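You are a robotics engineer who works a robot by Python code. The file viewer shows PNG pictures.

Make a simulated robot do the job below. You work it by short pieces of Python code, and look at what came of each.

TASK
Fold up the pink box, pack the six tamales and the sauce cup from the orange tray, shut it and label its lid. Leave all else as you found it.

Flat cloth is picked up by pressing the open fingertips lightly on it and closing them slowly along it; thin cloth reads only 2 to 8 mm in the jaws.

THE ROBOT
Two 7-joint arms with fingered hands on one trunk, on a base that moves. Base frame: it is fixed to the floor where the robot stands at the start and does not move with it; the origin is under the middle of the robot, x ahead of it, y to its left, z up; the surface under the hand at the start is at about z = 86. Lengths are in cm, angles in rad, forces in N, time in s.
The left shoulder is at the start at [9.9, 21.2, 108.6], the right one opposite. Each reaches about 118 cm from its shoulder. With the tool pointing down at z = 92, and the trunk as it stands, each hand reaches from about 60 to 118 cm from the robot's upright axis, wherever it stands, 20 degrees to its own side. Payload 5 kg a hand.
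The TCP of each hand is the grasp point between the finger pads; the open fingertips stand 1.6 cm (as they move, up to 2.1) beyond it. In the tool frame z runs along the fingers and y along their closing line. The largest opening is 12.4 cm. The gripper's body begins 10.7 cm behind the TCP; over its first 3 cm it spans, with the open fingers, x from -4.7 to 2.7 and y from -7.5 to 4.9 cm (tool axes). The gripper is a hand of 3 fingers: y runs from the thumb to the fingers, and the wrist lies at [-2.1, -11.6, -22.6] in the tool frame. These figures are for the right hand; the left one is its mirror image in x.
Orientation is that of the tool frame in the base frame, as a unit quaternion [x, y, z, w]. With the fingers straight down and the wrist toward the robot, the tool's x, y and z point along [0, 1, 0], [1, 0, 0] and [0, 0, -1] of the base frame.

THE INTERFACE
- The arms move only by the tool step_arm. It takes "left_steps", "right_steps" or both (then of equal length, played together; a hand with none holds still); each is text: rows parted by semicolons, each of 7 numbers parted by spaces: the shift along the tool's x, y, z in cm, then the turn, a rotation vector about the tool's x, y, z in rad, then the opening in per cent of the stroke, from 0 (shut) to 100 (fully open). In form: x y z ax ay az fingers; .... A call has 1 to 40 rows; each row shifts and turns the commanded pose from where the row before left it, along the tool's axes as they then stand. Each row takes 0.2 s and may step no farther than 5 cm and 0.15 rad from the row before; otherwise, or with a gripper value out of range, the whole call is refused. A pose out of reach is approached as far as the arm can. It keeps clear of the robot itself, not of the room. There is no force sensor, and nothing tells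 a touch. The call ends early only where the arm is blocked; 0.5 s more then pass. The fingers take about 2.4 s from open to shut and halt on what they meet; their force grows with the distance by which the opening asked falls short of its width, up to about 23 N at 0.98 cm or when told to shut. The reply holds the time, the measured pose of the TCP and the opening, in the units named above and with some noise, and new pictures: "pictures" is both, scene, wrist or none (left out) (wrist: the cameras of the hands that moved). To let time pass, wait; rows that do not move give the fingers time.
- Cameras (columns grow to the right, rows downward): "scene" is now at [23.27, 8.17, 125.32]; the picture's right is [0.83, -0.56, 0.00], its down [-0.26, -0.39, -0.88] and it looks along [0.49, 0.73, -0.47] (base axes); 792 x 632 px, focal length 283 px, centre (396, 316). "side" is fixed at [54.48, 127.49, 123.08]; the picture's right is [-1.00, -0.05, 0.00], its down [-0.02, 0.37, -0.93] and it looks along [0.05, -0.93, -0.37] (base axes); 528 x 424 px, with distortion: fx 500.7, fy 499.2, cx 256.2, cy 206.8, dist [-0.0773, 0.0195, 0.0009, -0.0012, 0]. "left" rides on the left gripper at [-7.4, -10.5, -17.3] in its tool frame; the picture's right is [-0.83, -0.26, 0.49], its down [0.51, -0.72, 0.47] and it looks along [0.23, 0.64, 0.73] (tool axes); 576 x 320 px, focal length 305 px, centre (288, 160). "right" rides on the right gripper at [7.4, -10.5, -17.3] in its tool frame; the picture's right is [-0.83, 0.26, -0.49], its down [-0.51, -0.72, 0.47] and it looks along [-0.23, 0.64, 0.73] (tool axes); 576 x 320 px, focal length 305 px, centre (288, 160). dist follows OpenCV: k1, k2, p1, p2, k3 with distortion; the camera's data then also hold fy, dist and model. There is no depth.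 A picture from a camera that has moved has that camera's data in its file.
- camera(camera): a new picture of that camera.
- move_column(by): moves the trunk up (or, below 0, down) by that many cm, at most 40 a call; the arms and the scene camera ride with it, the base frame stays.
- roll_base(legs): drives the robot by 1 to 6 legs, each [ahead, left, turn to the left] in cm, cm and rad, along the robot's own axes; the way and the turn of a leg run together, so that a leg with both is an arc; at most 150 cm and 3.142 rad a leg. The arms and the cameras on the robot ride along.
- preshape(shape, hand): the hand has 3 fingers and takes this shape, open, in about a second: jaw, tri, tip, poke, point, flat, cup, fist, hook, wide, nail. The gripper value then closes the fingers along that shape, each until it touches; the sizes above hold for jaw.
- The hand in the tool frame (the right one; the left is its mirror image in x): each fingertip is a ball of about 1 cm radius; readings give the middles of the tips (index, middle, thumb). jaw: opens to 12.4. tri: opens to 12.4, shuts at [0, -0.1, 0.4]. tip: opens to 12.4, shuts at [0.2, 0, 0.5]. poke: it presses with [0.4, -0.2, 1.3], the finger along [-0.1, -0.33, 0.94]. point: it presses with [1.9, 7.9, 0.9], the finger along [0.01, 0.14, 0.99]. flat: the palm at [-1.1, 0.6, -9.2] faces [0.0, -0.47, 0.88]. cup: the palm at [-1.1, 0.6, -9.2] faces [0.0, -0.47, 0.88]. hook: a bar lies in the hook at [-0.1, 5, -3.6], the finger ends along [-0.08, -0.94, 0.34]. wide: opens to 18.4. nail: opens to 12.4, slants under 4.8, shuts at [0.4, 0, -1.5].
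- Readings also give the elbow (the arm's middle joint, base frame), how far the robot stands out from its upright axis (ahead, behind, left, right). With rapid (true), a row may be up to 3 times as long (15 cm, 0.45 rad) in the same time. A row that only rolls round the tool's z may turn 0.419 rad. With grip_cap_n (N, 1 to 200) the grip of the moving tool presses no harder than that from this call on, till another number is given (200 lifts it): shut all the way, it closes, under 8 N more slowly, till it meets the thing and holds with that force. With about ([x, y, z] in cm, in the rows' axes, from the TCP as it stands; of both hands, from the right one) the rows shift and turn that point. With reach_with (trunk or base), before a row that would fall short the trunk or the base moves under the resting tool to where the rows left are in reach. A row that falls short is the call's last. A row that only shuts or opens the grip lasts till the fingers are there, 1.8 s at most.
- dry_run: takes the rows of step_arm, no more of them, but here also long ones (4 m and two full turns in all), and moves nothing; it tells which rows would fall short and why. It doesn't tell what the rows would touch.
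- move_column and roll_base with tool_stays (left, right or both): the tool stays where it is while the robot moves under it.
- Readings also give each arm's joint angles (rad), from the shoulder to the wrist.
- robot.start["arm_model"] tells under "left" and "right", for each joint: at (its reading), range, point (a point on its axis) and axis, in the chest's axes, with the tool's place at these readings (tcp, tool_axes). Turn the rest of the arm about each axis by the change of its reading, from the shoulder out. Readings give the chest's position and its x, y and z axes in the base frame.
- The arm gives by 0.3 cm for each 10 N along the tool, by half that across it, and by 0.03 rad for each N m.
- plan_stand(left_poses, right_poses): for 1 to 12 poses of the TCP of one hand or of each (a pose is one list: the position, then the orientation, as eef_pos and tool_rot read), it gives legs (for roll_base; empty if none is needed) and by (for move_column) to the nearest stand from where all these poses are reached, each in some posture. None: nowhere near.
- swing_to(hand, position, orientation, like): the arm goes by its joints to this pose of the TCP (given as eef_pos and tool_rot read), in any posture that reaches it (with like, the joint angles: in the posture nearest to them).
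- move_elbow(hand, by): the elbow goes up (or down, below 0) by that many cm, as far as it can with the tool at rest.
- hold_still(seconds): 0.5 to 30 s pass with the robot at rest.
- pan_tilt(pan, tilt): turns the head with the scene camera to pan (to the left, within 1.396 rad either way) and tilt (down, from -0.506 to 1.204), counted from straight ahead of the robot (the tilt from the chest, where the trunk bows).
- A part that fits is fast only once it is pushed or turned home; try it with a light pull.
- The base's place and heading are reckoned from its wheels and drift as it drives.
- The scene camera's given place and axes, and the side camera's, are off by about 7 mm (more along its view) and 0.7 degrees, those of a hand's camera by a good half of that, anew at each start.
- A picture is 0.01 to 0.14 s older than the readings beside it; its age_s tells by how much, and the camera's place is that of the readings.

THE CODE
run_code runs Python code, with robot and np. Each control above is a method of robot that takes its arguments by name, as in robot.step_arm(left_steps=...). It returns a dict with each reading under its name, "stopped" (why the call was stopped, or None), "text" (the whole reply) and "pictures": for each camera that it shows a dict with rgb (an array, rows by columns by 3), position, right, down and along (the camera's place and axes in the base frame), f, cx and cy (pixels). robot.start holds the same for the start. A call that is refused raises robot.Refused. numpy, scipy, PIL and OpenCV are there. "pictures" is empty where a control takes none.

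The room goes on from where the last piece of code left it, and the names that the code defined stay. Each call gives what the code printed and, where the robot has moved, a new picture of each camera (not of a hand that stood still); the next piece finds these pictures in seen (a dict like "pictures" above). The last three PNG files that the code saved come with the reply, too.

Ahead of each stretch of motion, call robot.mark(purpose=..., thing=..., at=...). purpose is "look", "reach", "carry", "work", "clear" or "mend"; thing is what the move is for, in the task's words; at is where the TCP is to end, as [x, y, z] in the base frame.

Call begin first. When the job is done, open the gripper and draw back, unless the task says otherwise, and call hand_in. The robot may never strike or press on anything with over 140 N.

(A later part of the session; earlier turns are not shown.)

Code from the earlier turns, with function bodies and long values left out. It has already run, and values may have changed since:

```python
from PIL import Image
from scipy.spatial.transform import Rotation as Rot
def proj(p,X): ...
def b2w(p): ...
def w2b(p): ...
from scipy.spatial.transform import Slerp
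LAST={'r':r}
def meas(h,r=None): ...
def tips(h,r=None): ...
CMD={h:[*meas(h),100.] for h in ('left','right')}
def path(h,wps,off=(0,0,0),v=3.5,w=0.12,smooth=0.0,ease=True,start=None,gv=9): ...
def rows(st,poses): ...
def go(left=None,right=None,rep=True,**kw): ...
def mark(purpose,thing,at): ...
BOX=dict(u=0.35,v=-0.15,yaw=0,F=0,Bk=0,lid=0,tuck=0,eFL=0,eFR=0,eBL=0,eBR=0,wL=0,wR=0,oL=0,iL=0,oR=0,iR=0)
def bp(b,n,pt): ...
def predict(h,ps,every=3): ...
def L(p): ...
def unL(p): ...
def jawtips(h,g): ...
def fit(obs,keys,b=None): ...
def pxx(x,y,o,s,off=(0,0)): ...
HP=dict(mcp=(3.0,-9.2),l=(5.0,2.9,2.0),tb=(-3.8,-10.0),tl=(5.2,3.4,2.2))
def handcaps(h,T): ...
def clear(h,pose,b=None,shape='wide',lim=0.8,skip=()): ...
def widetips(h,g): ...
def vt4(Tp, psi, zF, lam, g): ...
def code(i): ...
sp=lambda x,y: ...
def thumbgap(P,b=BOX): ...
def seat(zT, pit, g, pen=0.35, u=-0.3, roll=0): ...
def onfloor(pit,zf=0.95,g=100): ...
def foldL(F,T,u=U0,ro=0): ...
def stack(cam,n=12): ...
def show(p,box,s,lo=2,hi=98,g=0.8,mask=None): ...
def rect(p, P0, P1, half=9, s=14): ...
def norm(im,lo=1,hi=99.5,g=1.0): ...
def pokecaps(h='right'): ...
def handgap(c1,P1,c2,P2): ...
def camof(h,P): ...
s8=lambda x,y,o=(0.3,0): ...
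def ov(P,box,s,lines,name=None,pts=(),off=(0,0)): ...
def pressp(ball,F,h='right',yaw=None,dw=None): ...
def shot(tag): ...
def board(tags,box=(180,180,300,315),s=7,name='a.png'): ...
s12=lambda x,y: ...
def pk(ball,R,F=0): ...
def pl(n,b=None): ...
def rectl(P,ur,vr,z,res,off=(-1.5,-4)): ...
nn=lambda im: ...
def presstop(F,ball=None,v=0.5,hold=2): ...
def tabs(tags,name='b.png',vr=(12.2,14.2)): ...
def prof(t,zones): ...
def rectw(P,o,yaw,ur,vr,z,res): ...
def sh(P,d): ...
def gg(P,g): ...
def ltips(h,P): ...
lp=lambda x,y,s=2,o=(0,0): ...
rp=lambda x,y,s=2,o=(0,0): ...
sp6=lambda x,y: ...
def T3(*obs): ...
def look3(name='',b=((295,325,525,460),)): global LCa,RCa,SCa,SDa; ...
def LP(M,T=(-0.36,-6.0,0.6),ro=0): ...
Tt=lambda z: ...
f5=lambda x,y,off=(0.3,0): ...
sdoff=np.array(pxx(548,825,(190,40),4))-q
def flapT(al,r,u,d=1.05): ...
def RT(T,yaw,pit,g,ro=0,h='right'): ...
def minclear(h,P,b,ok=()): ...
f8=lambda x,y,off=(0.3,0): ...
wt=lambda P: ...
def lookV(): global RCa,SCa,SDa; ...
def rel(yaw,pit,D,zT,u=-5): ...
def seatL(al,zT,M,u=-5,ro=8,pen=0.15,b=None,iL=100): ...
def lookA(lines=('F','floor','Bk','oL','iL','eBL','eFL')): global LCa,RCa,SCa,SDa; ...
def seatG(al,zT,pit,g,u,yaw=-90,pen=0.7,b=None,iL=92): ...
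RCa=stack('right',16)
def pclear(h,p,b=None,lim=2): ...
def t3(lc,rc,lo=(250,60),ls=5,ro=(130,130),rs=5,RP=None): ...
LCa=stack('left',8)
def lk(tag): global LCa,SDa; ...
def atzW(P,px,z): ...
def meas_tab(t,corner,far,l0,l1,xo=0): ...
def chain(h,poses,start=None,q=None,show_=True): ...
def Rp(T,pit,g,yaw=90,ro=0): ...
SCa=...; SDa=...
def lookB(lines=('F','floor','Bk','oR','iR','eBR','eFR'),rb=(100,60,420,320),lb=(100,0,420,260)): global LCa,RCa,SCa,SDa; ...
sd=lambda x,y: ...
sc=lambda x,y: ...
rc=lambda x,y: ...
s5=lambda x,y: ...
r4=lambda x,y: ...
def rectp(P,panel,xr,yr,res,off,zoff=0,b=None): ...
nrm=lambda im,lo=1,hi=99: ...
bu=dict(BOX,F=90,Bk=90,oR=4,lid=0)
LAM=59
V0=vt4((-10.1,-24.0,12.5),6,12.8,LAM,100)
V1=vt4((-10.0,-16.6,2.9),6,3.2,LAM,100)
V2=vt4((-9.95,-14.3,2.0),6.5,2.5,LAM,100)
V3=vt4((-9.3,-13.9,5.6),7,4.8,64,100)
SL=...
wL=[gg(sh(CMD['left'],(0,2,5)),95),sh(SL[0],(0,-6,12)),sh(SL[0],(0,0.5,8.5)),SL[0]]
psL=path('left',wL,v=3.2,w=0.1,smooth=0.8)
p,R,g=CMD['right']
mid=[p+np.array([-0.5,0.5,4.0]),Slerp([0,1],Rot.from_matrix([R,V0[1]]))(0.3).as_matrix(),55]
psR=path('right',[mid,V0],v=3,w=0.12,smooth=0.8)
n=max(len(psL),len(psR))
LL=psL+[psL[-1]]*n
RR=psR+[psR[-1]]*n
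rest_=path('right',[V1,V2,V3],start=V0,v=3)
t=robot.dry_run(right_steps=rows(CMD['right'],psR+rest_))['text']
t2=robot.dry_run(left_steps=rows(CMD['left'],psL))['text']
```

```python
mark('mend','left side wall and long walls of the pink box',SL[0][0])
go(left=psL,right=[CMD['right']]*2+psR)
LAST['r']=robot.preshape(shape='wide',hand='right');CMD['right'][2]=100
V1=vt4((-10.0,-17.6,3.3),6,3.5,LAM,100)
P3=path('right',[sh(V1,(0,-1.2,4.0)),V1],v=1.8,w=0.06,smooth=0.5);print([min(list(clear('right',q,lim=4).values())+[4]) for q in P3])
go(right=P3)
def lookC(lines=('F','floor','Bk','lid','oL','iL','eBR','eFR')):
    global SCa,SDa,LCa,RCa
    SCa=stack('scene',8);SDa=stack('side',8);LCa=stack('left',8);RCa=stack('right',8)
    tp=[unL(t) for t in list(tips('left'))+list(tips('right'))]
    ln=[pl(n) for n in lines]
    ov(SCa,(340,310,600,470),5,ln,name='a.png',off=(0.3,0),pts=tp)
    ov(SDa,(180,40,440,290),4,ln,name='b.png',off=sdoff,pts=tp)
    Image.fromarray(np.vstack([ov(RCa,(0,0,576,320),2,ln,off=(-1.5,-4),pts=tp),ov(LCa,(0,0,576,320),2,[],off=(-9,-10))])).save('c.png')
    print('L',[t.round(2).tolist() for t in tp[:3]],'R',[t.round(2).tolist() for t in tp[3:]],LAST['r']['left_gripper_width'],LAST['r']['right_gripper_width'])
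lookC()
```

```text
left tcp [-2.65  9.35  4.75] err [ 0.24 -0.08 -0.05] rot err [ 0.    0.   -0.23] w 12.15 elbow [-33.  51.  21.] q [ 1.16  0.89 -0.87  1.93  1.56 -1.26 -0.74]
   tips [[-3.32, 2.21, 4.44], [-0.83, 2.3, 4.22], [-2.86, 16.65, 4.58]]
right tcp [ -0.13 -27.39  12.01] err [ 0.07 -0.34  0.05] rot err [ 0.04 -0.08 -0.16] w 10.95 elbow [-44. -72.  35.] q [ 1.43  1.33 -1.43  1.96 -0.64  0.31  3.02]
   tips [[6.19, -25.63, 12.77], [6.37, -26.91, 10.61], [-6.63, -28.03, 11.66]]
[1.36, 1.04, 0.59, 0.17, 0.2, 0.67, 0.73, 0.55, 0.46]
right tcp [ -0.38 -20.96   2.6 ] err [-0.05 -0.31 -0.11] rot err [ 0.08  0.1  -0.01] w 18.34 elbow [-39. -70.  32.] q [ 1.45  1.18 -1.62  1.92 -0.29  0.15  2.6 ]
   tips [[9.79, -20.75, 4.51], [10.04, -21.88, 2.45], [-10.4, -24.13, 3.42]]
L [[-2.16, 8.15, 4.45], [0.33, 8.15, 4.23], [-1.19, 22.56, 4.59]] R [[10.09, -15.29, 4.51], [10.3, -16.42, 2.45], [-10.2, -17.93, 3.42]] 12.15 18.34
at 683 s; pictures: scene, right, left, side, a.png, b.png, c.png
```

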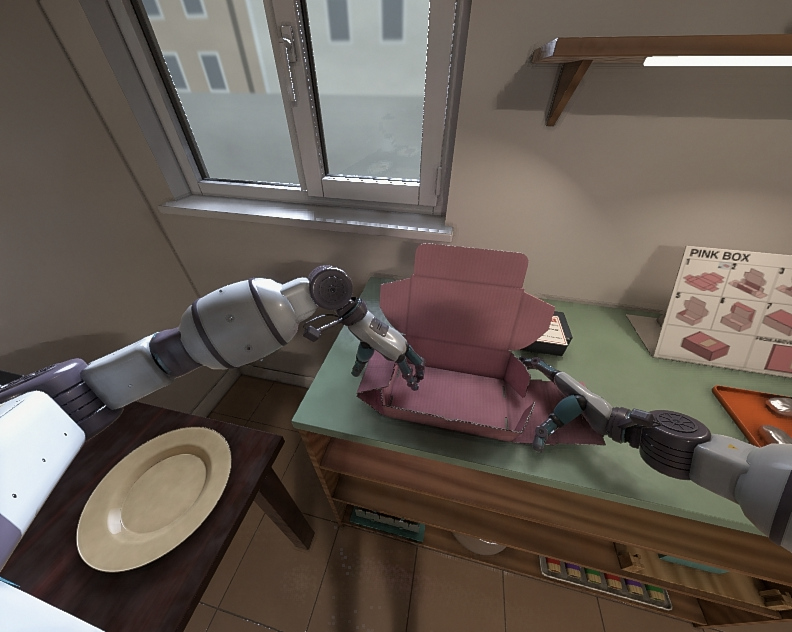

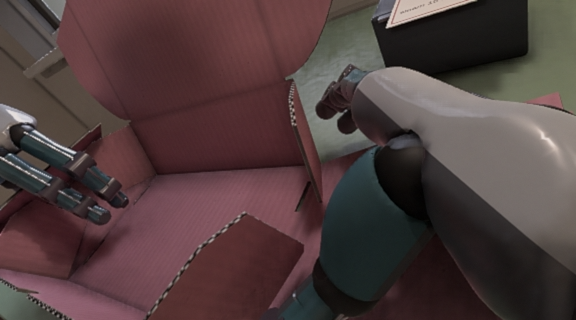

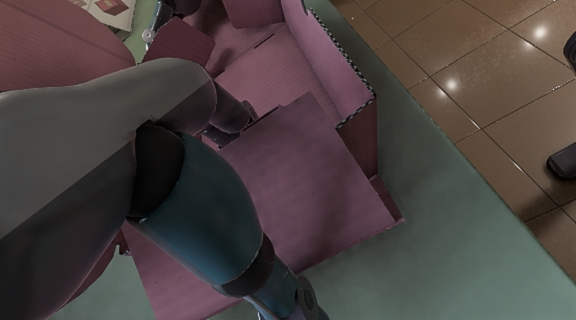

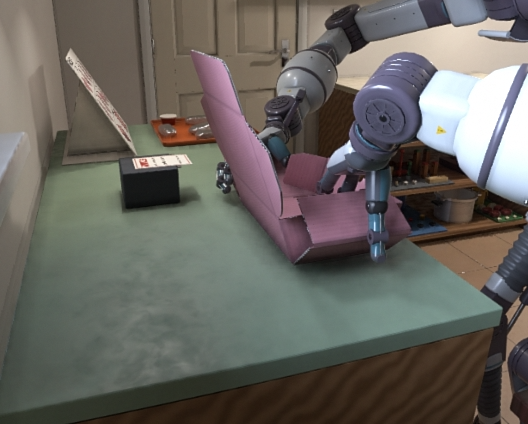

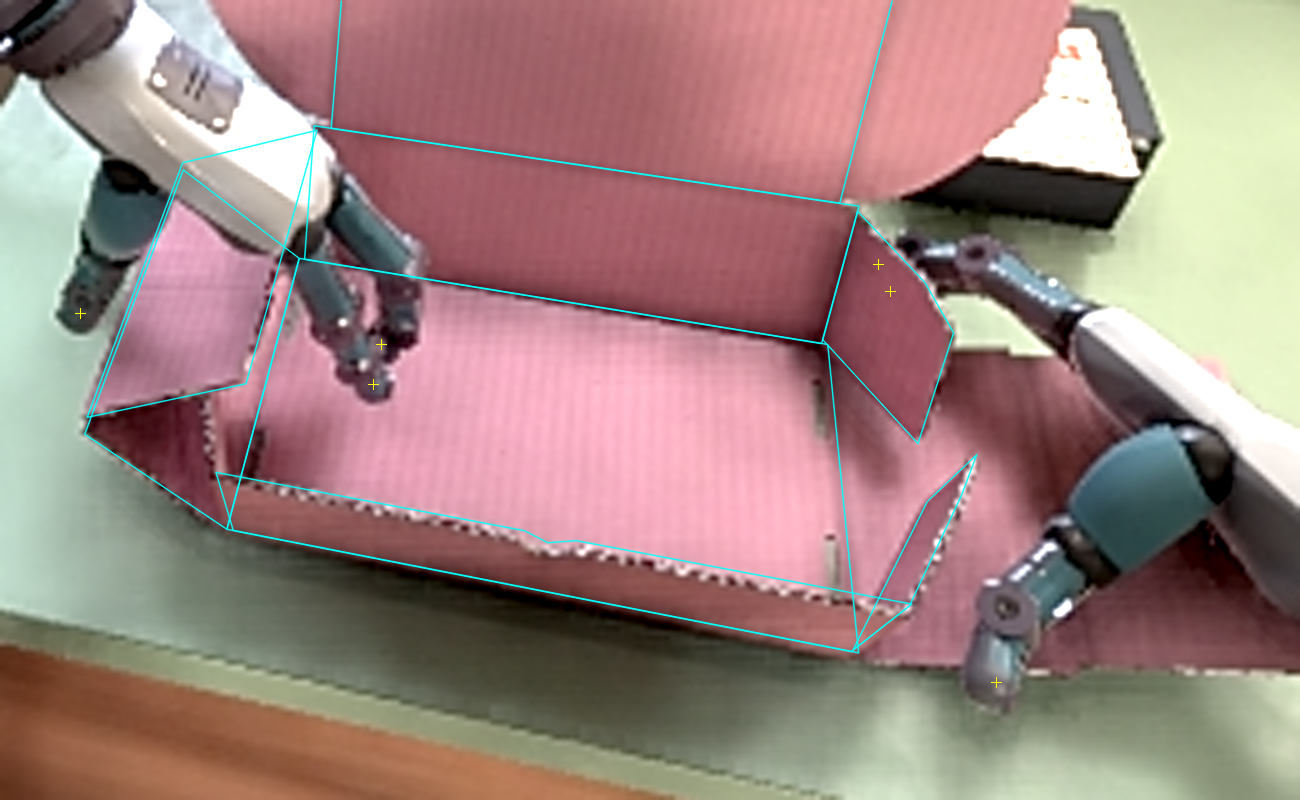

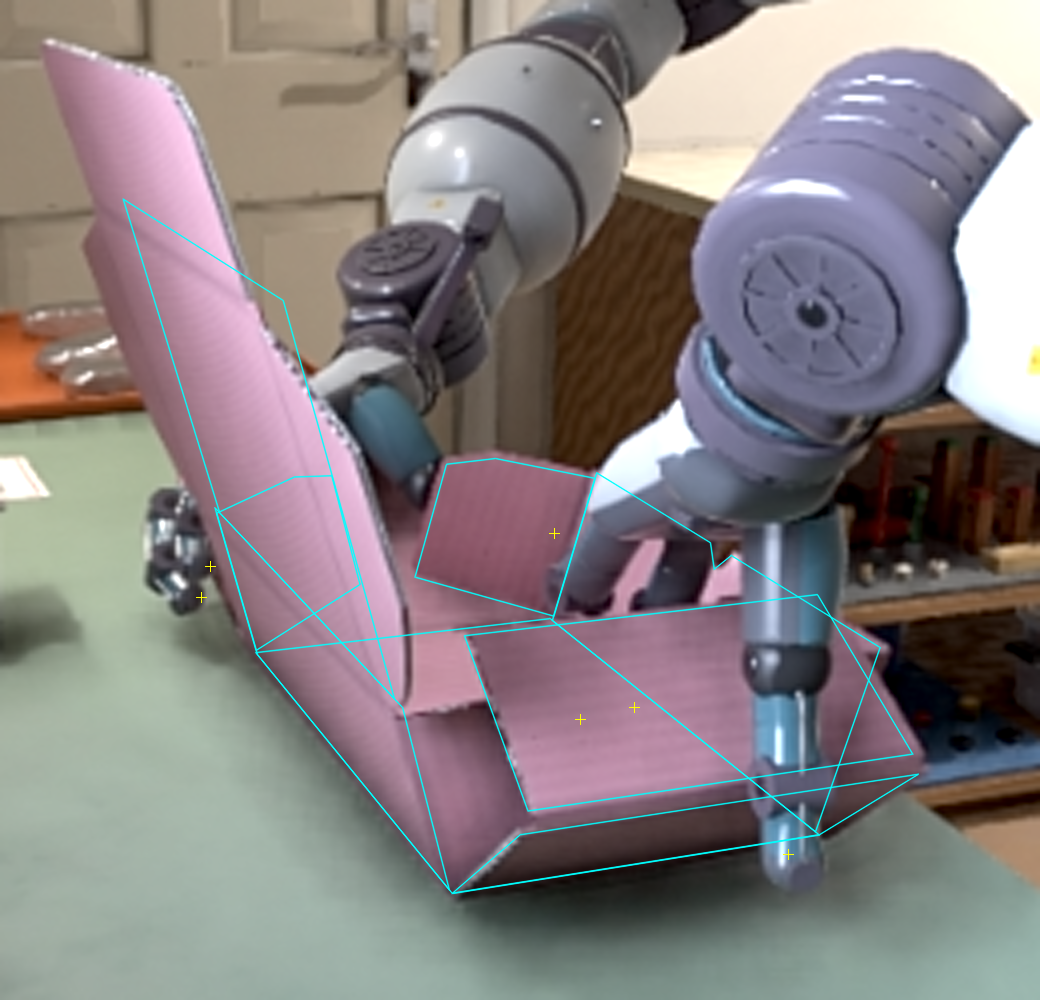

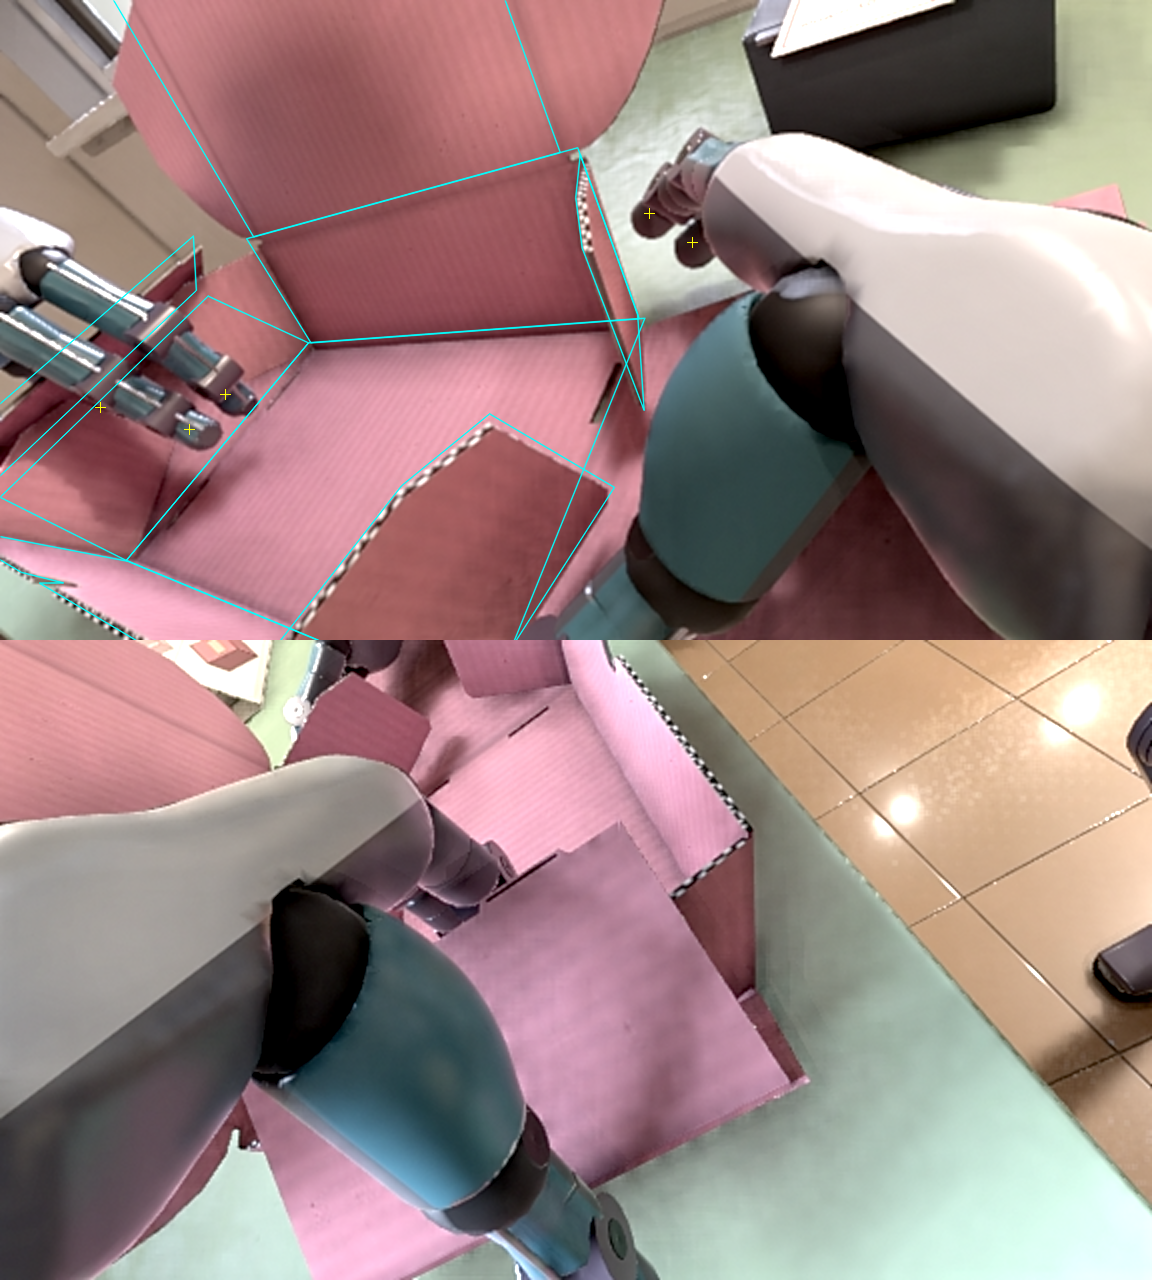

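```python
PL2=stack('left',30)
Image.fromarray(show(PL2,(232,88,322,148),14,lo=1,hi=99,g=0.7)).save('a.png')
Image.fromarray(show(PL2,(330,165,420,255),13,lo=1,hi=99,g=0.7)).save('b.png')
PR2=stack('right',30)
Image.fromarray(show(PR2,(60,105,180,285),7,lo=1,hi=99,g=0.7)).save('c.png')
print(unL(w2b(PL2['position'])),bp(BOX,'sL',(-8,0)),unL(bp(BOX,'sL',(-8,0))),unL(bp(BOX,'iL',(-4,8.4))))
```

```text
[-8.53 25.76 21.94] [-9.56 13.84  5.64] [-8.   19.98  5.64] [-4.   12.6  10.65]
at 683 s; pictures: a.png, b.png, c.png
```

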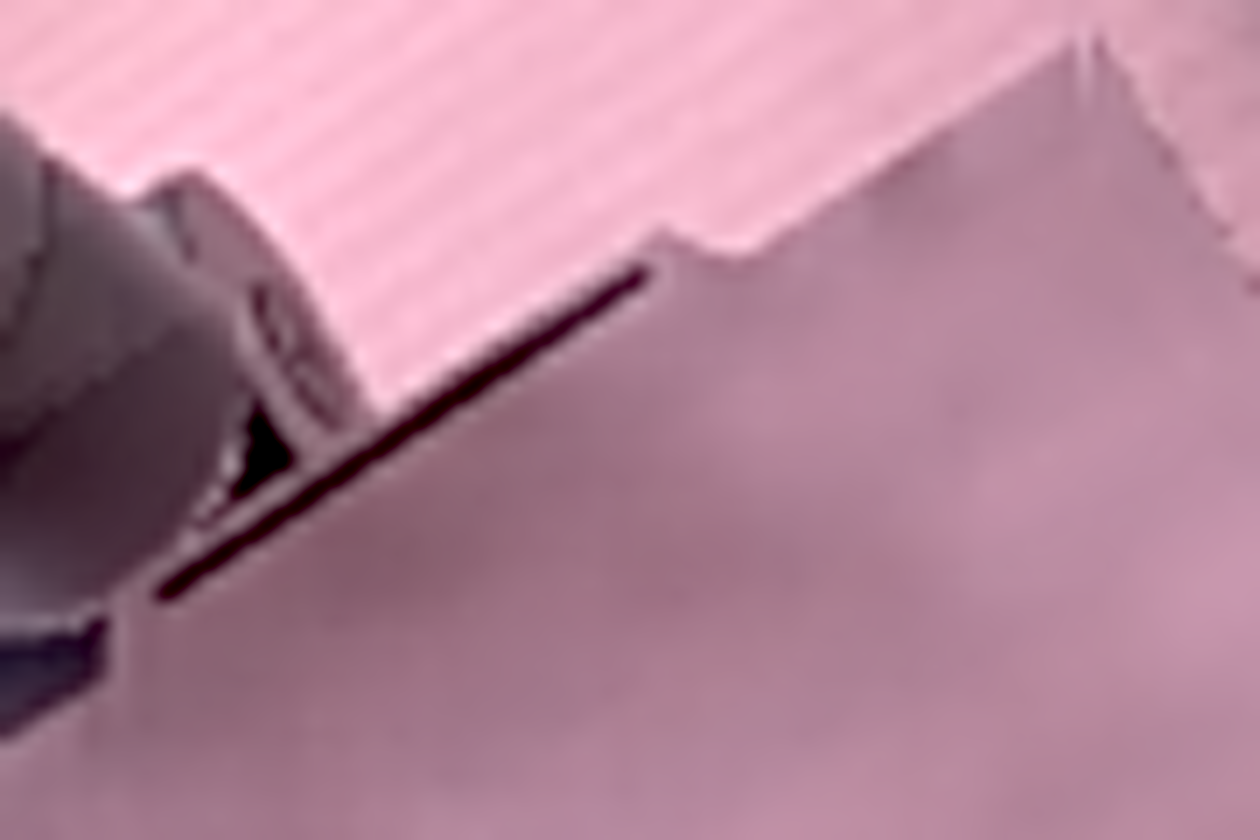

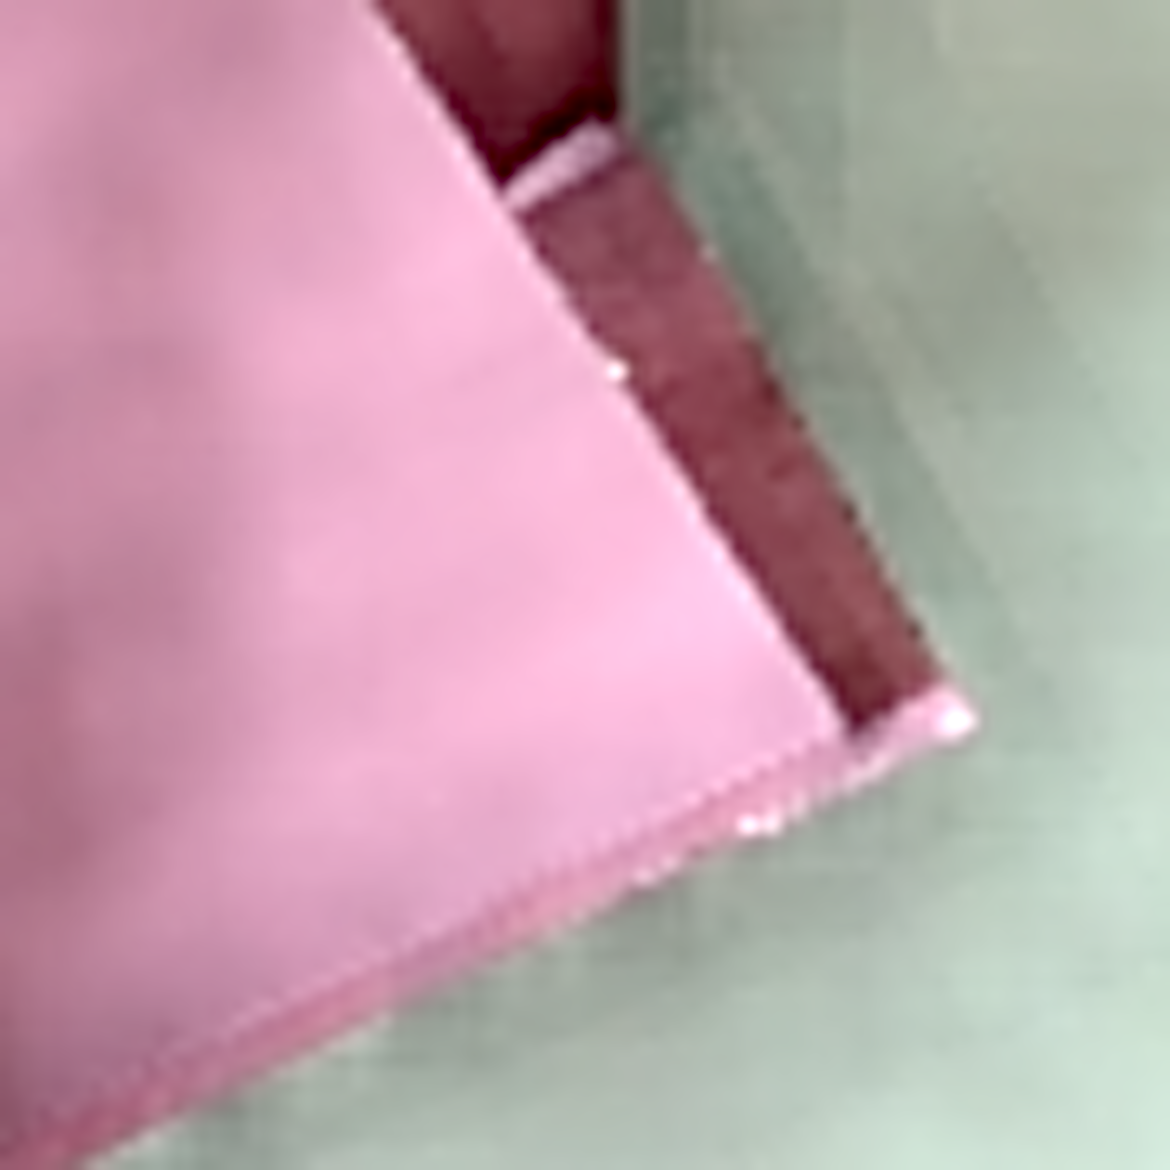

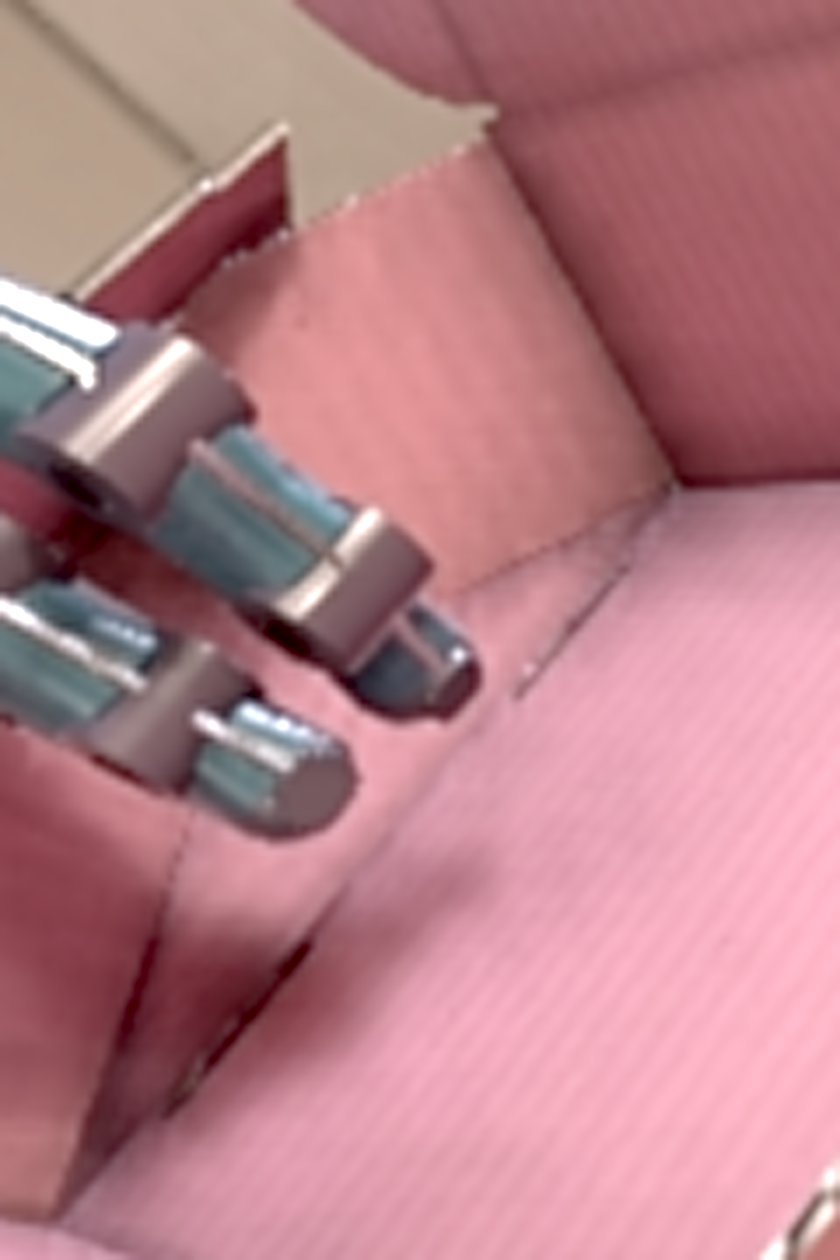

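```python
BOX.update(F=72.5,Bk=75,lid=-4)
V2=sh(vt4((-9.95,-14.15,2.05),7,2.5,LAM,100),(0,0.2,0.05));print(wt(V2),clear('right',V2,lim=0.4))
pR=path('right',[sh(V2,(0,-1.5,0.2)),V2],v=0.9,w=0.04,smooth=0.3)
SL=[seatG(41.4,4.4,0,100,-1.5,-90,pen=0.05,iL=109),seatG(56,5.6,-10,100,-1.5,-90,pen=0.5,iL=109),seatG(70,6.7,-18,100,-1.5,-90,pen=0.7,iL=103)]
print([ltips('left',P) for P in SL])
pL1=path('left',[SL[0]],v=0.9/(len(pR)-2))
pL2=path('left',SL[1:],v=0.7,w=0.04,start=SL[0],smooth=0.3)
print(len(pR),len(pL1),len(pL2))
mark('mend','left side wall of the pink box',SL[-1][0])
go(left=pL1+pL2,right=pR)
BOX.update(oL=70,iL=103,eFL=86,eBL=86)
lookC()
```

```text
[[10.08, -10.89, 3.72], [10.34, -12.14, 1.62], [-9.95, -13.85, 2.22]] {'f0-eBR': -0.31, 'f0-Bk': -0.37, 'th1-eFR': -0.42, 'th2-F': -0.22, 'th2-eFR': -0.29, 'palm-eBR': 0.12}
[[[-2.3, 7.4, 4.3], [0.1, 7.4, 4.3], [-1.5, 21.8, 4.4]], [[-2.3, 5.9, 3.0], [0.1, 5.9, 3.0], [-1.5, 20.1, 5.6]], [[-2.3, 4.6, 2.2], [0.1, 4.6, 2.2], [-1.5, 18.2, 6.7]]]
7 7 10
left tcp [-2.62  5.19  4.93] err [ 0.12 -0.13  0.09] rot err [-0.11 -0.16  0.02] w 11.79 elbow [-25.  45.  21.] q [ 1.33  0.73 -1.04  1.95  1.32 -1.5  -0.48]
   tips [[-3.26, -1.52, 2.45], [-0.77, -1.35, 2.25], [-2.93, 11.46, 6.55]]
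right tcp [ -0.47 -17.14   1.83] err [-0.01 -0.32  0.2 ] rot err [ 0.25  0.19 -0.27] w 18.38 elbow [-36. -68.  30.] q [ 1.44  1.12 -1.63  1.92 -0.28  0.09  2.59]
   tips [[9.65, -16.9, 3.75], [9.96, -17.93, 1.79], [-10.45, -20.44, 2.53]]
L [[-2.26, 4.4, 2.45], [0.23, 4.48, 2.25], [-1.47, 17.36, 6.55]] R [[10.09, -11.43, 3.75], [10.36, -12.47, 1.79], [-10.13, -14.25, 2.53]] 11.79 18.38
at 687 s; pictures: scene, right, left, side, a.png, b.png, c.png
```

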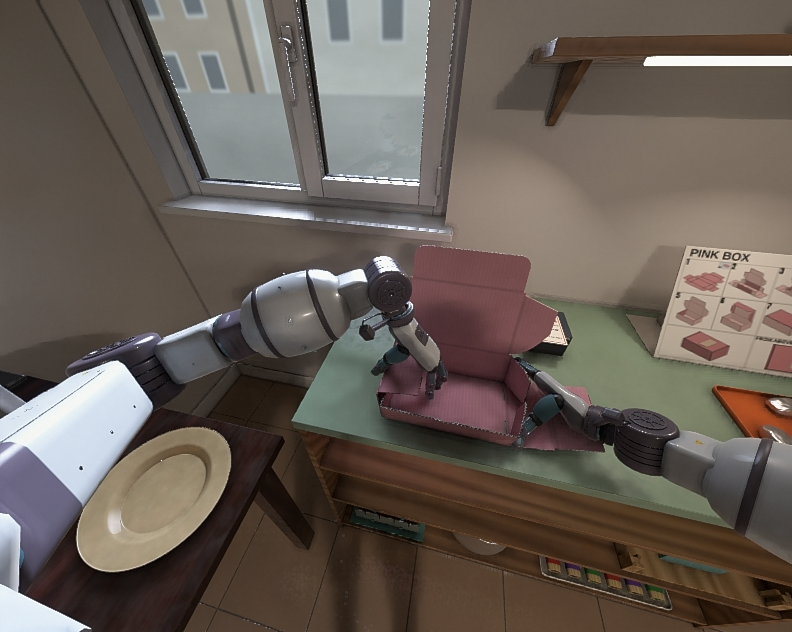

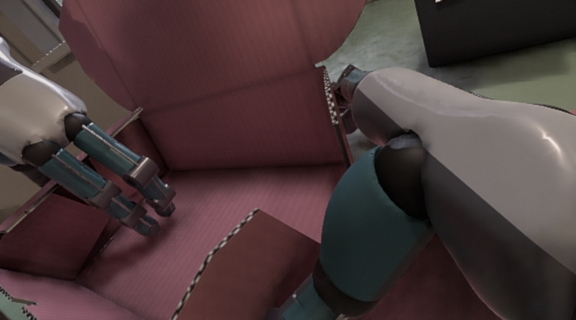

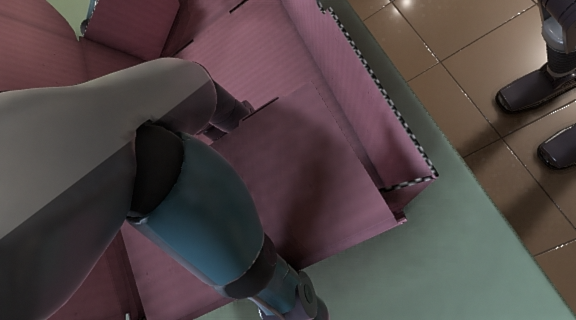

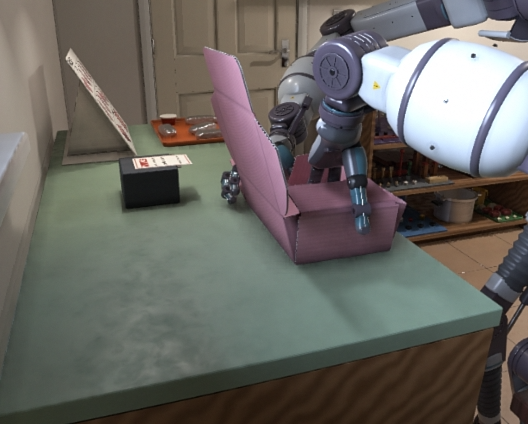

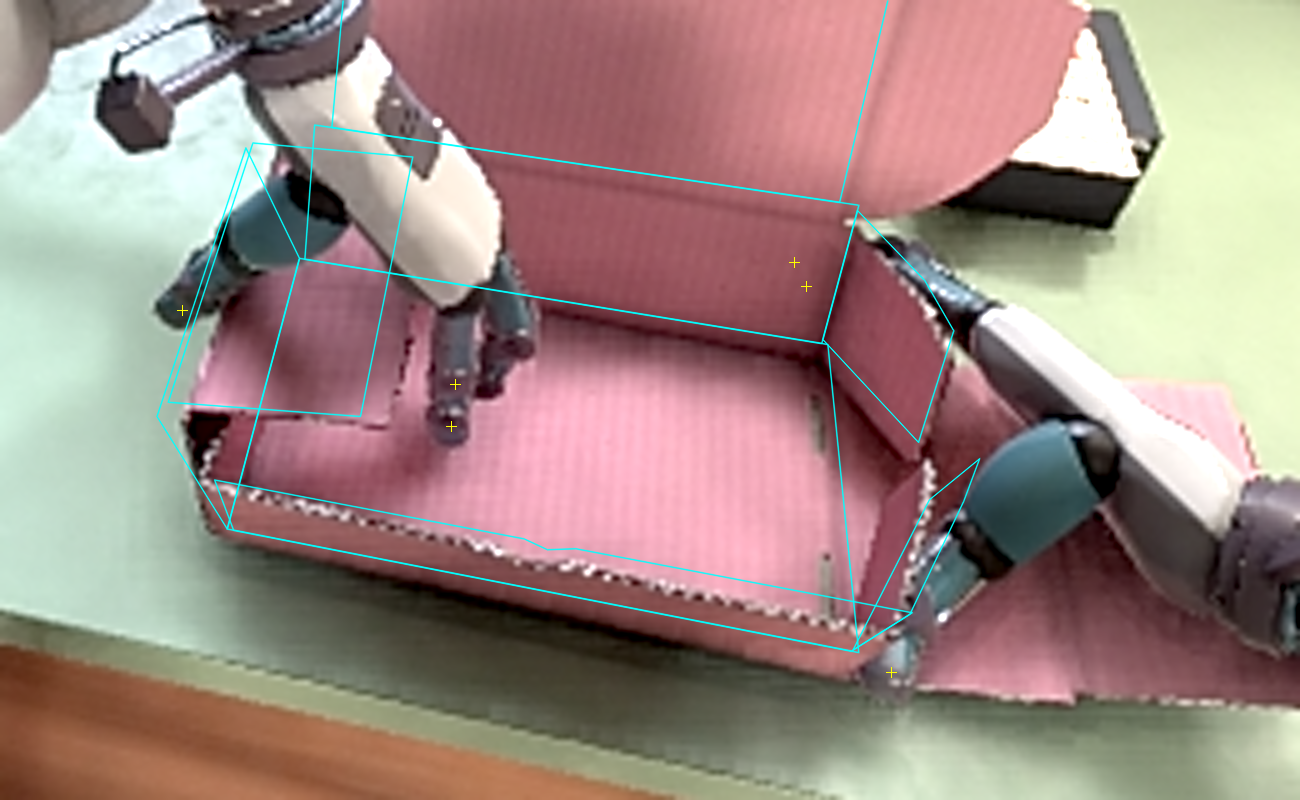

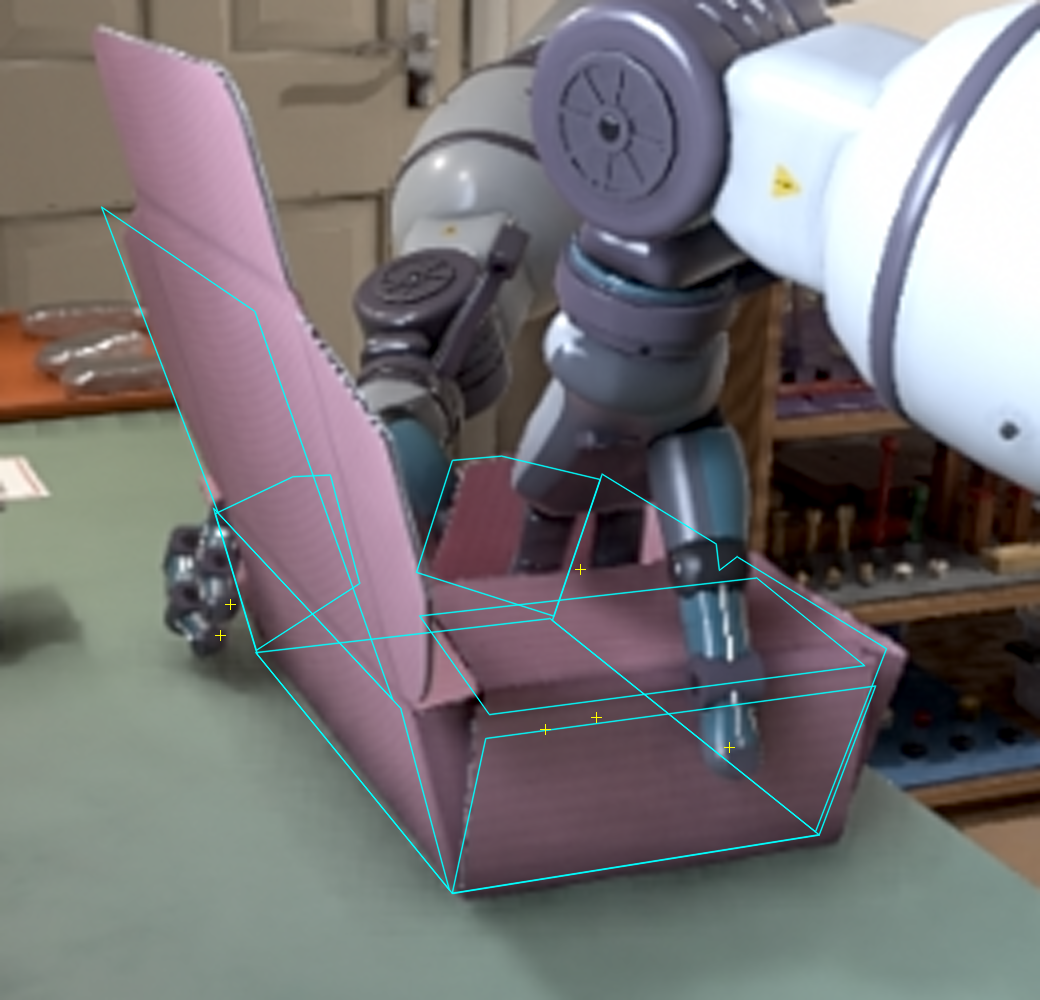

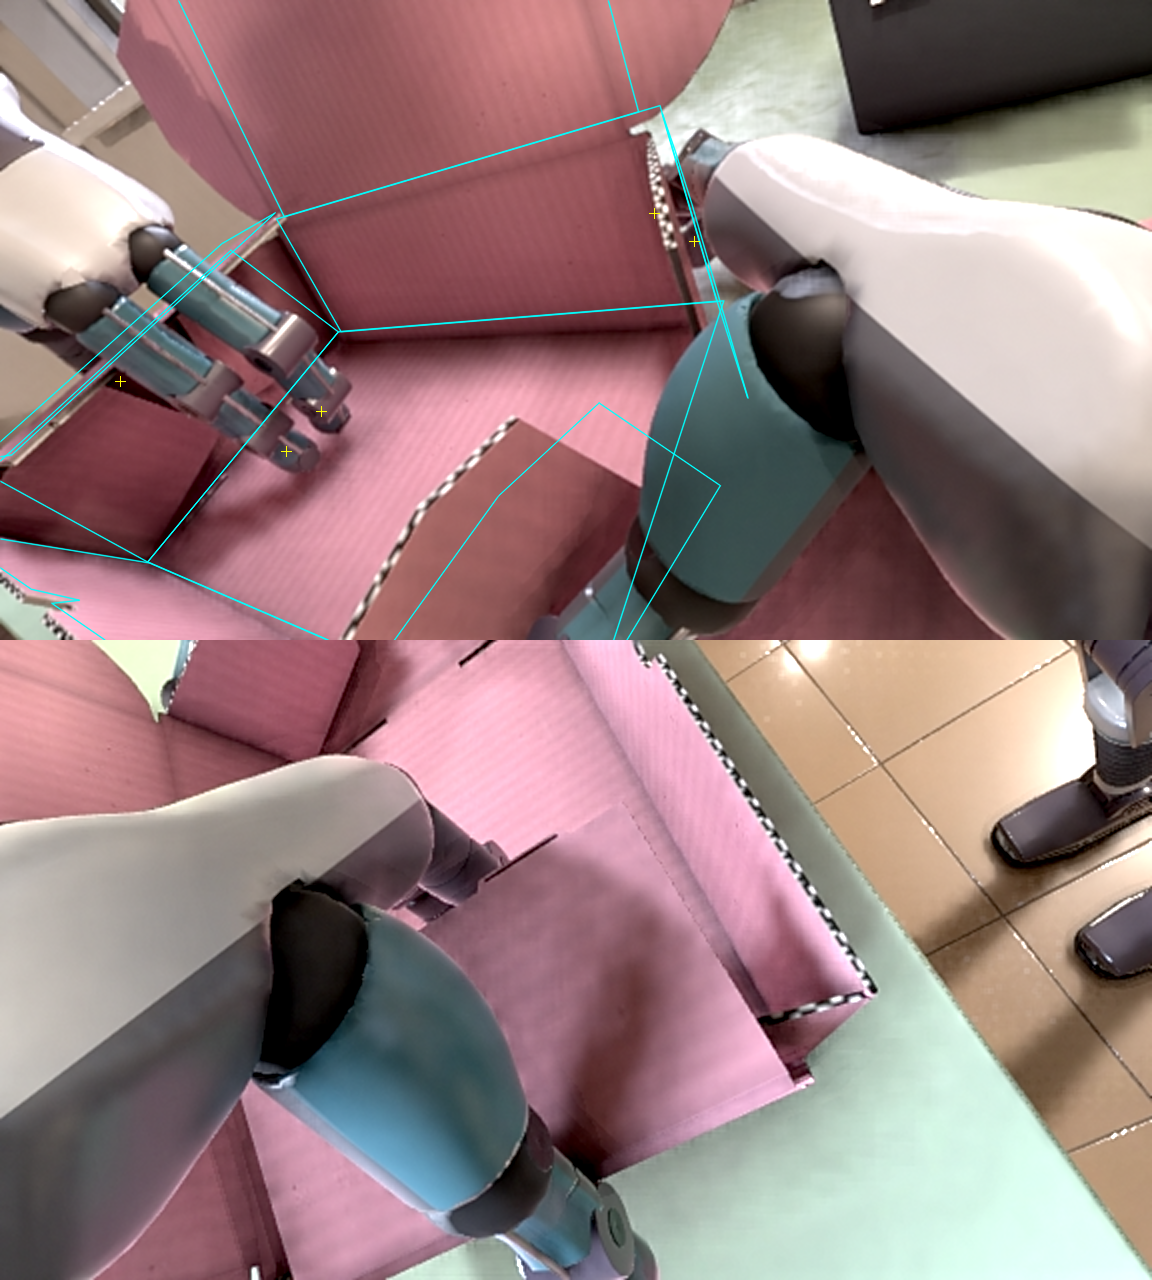

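```python
s5=lambda x,y:pxx(x,y,(340,310),5,(0.3,0));d4=lambda x,y:pxx(x,y,(180,40),4,sdoff);r2=lambda x,y:pxx(x,y,(0,0),2,(-1.5,-4));l2=lambda x,y:pxx(x,y-640,(0,0),2,(-9,-10))
ob=[(SCa,('F',(-8.3,13.45)),s5(203,485)),(SCa,('F',(-7.3,0)),s5(535,568)),(SCa,('floor',(8.1,-13.45)),s5(822,360)),(SCa,('Bk',(8.3,-13.45)),s5(857,224)),(SCa,('floor',(-8.3,13.7)),s5(212,530)),(SCa,('oL',(-8.2,8.3)),s5(181,412)),(SCa,('iL',(-7.7,8.15)),s5(388,428)),(SCa,('eBR',(0.25,-7.5)),s5(918,460)),(SCa,('eFR',(-6.6,-7.5)),s5(930,462)),
(SDa,('floor',(8.25,13.8,-0.1)),d4(461,897)),(SDa,('floor',(-8.25,13.8,-0.1)),d4(838,840)),(SDa,('F',(-8.3,13.45)),d4(907,652)),(SDa,('Bk',(8.3,13.45)),d4(416,708)),(SDa,('oL',(8.2,8.3)),d4(474,706)),(SDa,('lid',(16,12.55)),d4(291,291)),
(RCa,('Bk',(8.3,-13.45)),r2(648,133)),(RCa,('floor',(8.1,-13.45,0.15)),r2(688,326)),(RCa,('floor',(8.1,13.45,0.15)),r2(338,343)),(RCa,('eFR',(-6.6,-7.5)),r2(515,417)),(RCa,('F',(-7.3,0)),r2(75,608)),
(LCa,('F',(-8.3,13.45)),l2(874,992)),(LCa,('oL',(-8.2,8.3)),l2(812,1082)),(LCa,('iL',(-7.7,8.15)),l2(624,803)),(LCa,('Bk',(8.3,-13.45)),l2(166,713))]
f4=fit(ob,['u','v','yaw','F','Bk','lid','eFR','eBR','oL','iL']);BOX.update(f4)
print(np.array([proj(p,b2w(bp(BOX,*m)))-np.array(px) for p,m,px in ob]).round(1).tolist())
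print([unL(t).round(2) for t in tips('right')],[unL(t).round(2) for t in tips('left')],LAST['r']['left_fingertips'],LAST['r']['right_fingertips'])
print(clear('right',list(meas('right'))+[100],lim=0.5))
Image.fromarray(show(SCa,(480,395,570,465),12,hi=99)).save('a.png')
```

```text
{'u': -1.6, 'v': -5.4, 'yaw': 1.0, 'F': 74.6, 'Bk': 77.8, 'lid': -4.9, 'eFR': 76.0, 'eBR': 59.8, 'oL': 83.1, 'iL': 92.0} res 9.4
[[-1.1, -1.1], [-1.0, -2.4], [-1.0, -0.2], [-0.2, -0.1], [-0.0, 1.5], [0.2, 2.4], [0.6, 1.6], [0.0, 0.1], [-0.5, -0.6], [1.0, 0.1], [-0.1, 0.4], [-2.0, -0.2], [2.2, -0.7], [1.8, 0.9], [1.0, 2.7], [-3.6, -4.3], [7.1, -4.2], [-3.3, -3.4], [-0.0, 0.6], [-9.4, 1.0], [-3.4, 1.8], [-0.4, 0.9], [0.3, -1.1], [-6.0, -1.6]]
[array([ 11.05, -11.67,   3.75]), array([ 11.34, -12.71,   1.79]), array([ -9.11, -14.87,   2.53])] [array([-1.6 ,  3.93,  2.45]), array([0.89, 4.05, 2.25]), array([-1.05, 16.9 ,  6.55])] [[-0.89, 7.12, 0.31], [1.6, 7.11, 0.53], [-0.08, -6.47, 0.39]] [[0.68, 10.1, -1.92], [-1.56, 10.18, -1.83], [0.03, -10.34, -2.04]]
{'th1-eFR': 0.48, 'th2-F': 0.3, 'th2-eFR': 0.15, 'palm-eBR': 0.46}
at 687 s; pictures: a.png
```

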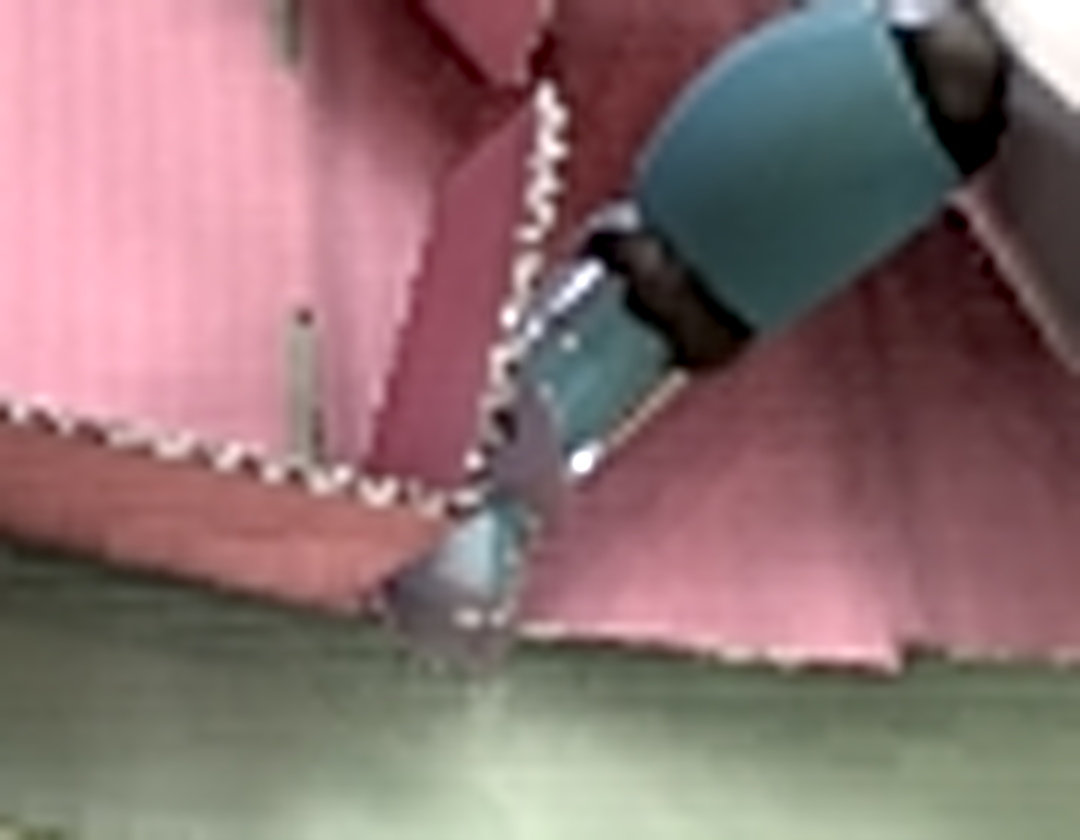

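```python
PR2=stack('right',20)
tp=[unL(t) for t in tips('right')]
ov(PR2,(270,30,420,200),7,[pl(n) for n in ('Bk','eBR','floor')],name='a.png',off=(-1.5,-4),pts=tp)
SD=stack('side',20)
ov(SD,(205,140,275,225),13,[pl(n) for n in ('Bk','floor')],name='b.png',off=sdoff,pts=tp)
S=stack('scene',16)
ov(S,(485,340,565,455),10,[pl(n) for n in ('Bk','floor','F','eBR','eFR')],name='c.png',off=(0.3,0),pts=tp)
```

```text
at 687 s; pictures: a.png, b.png, c.png
```

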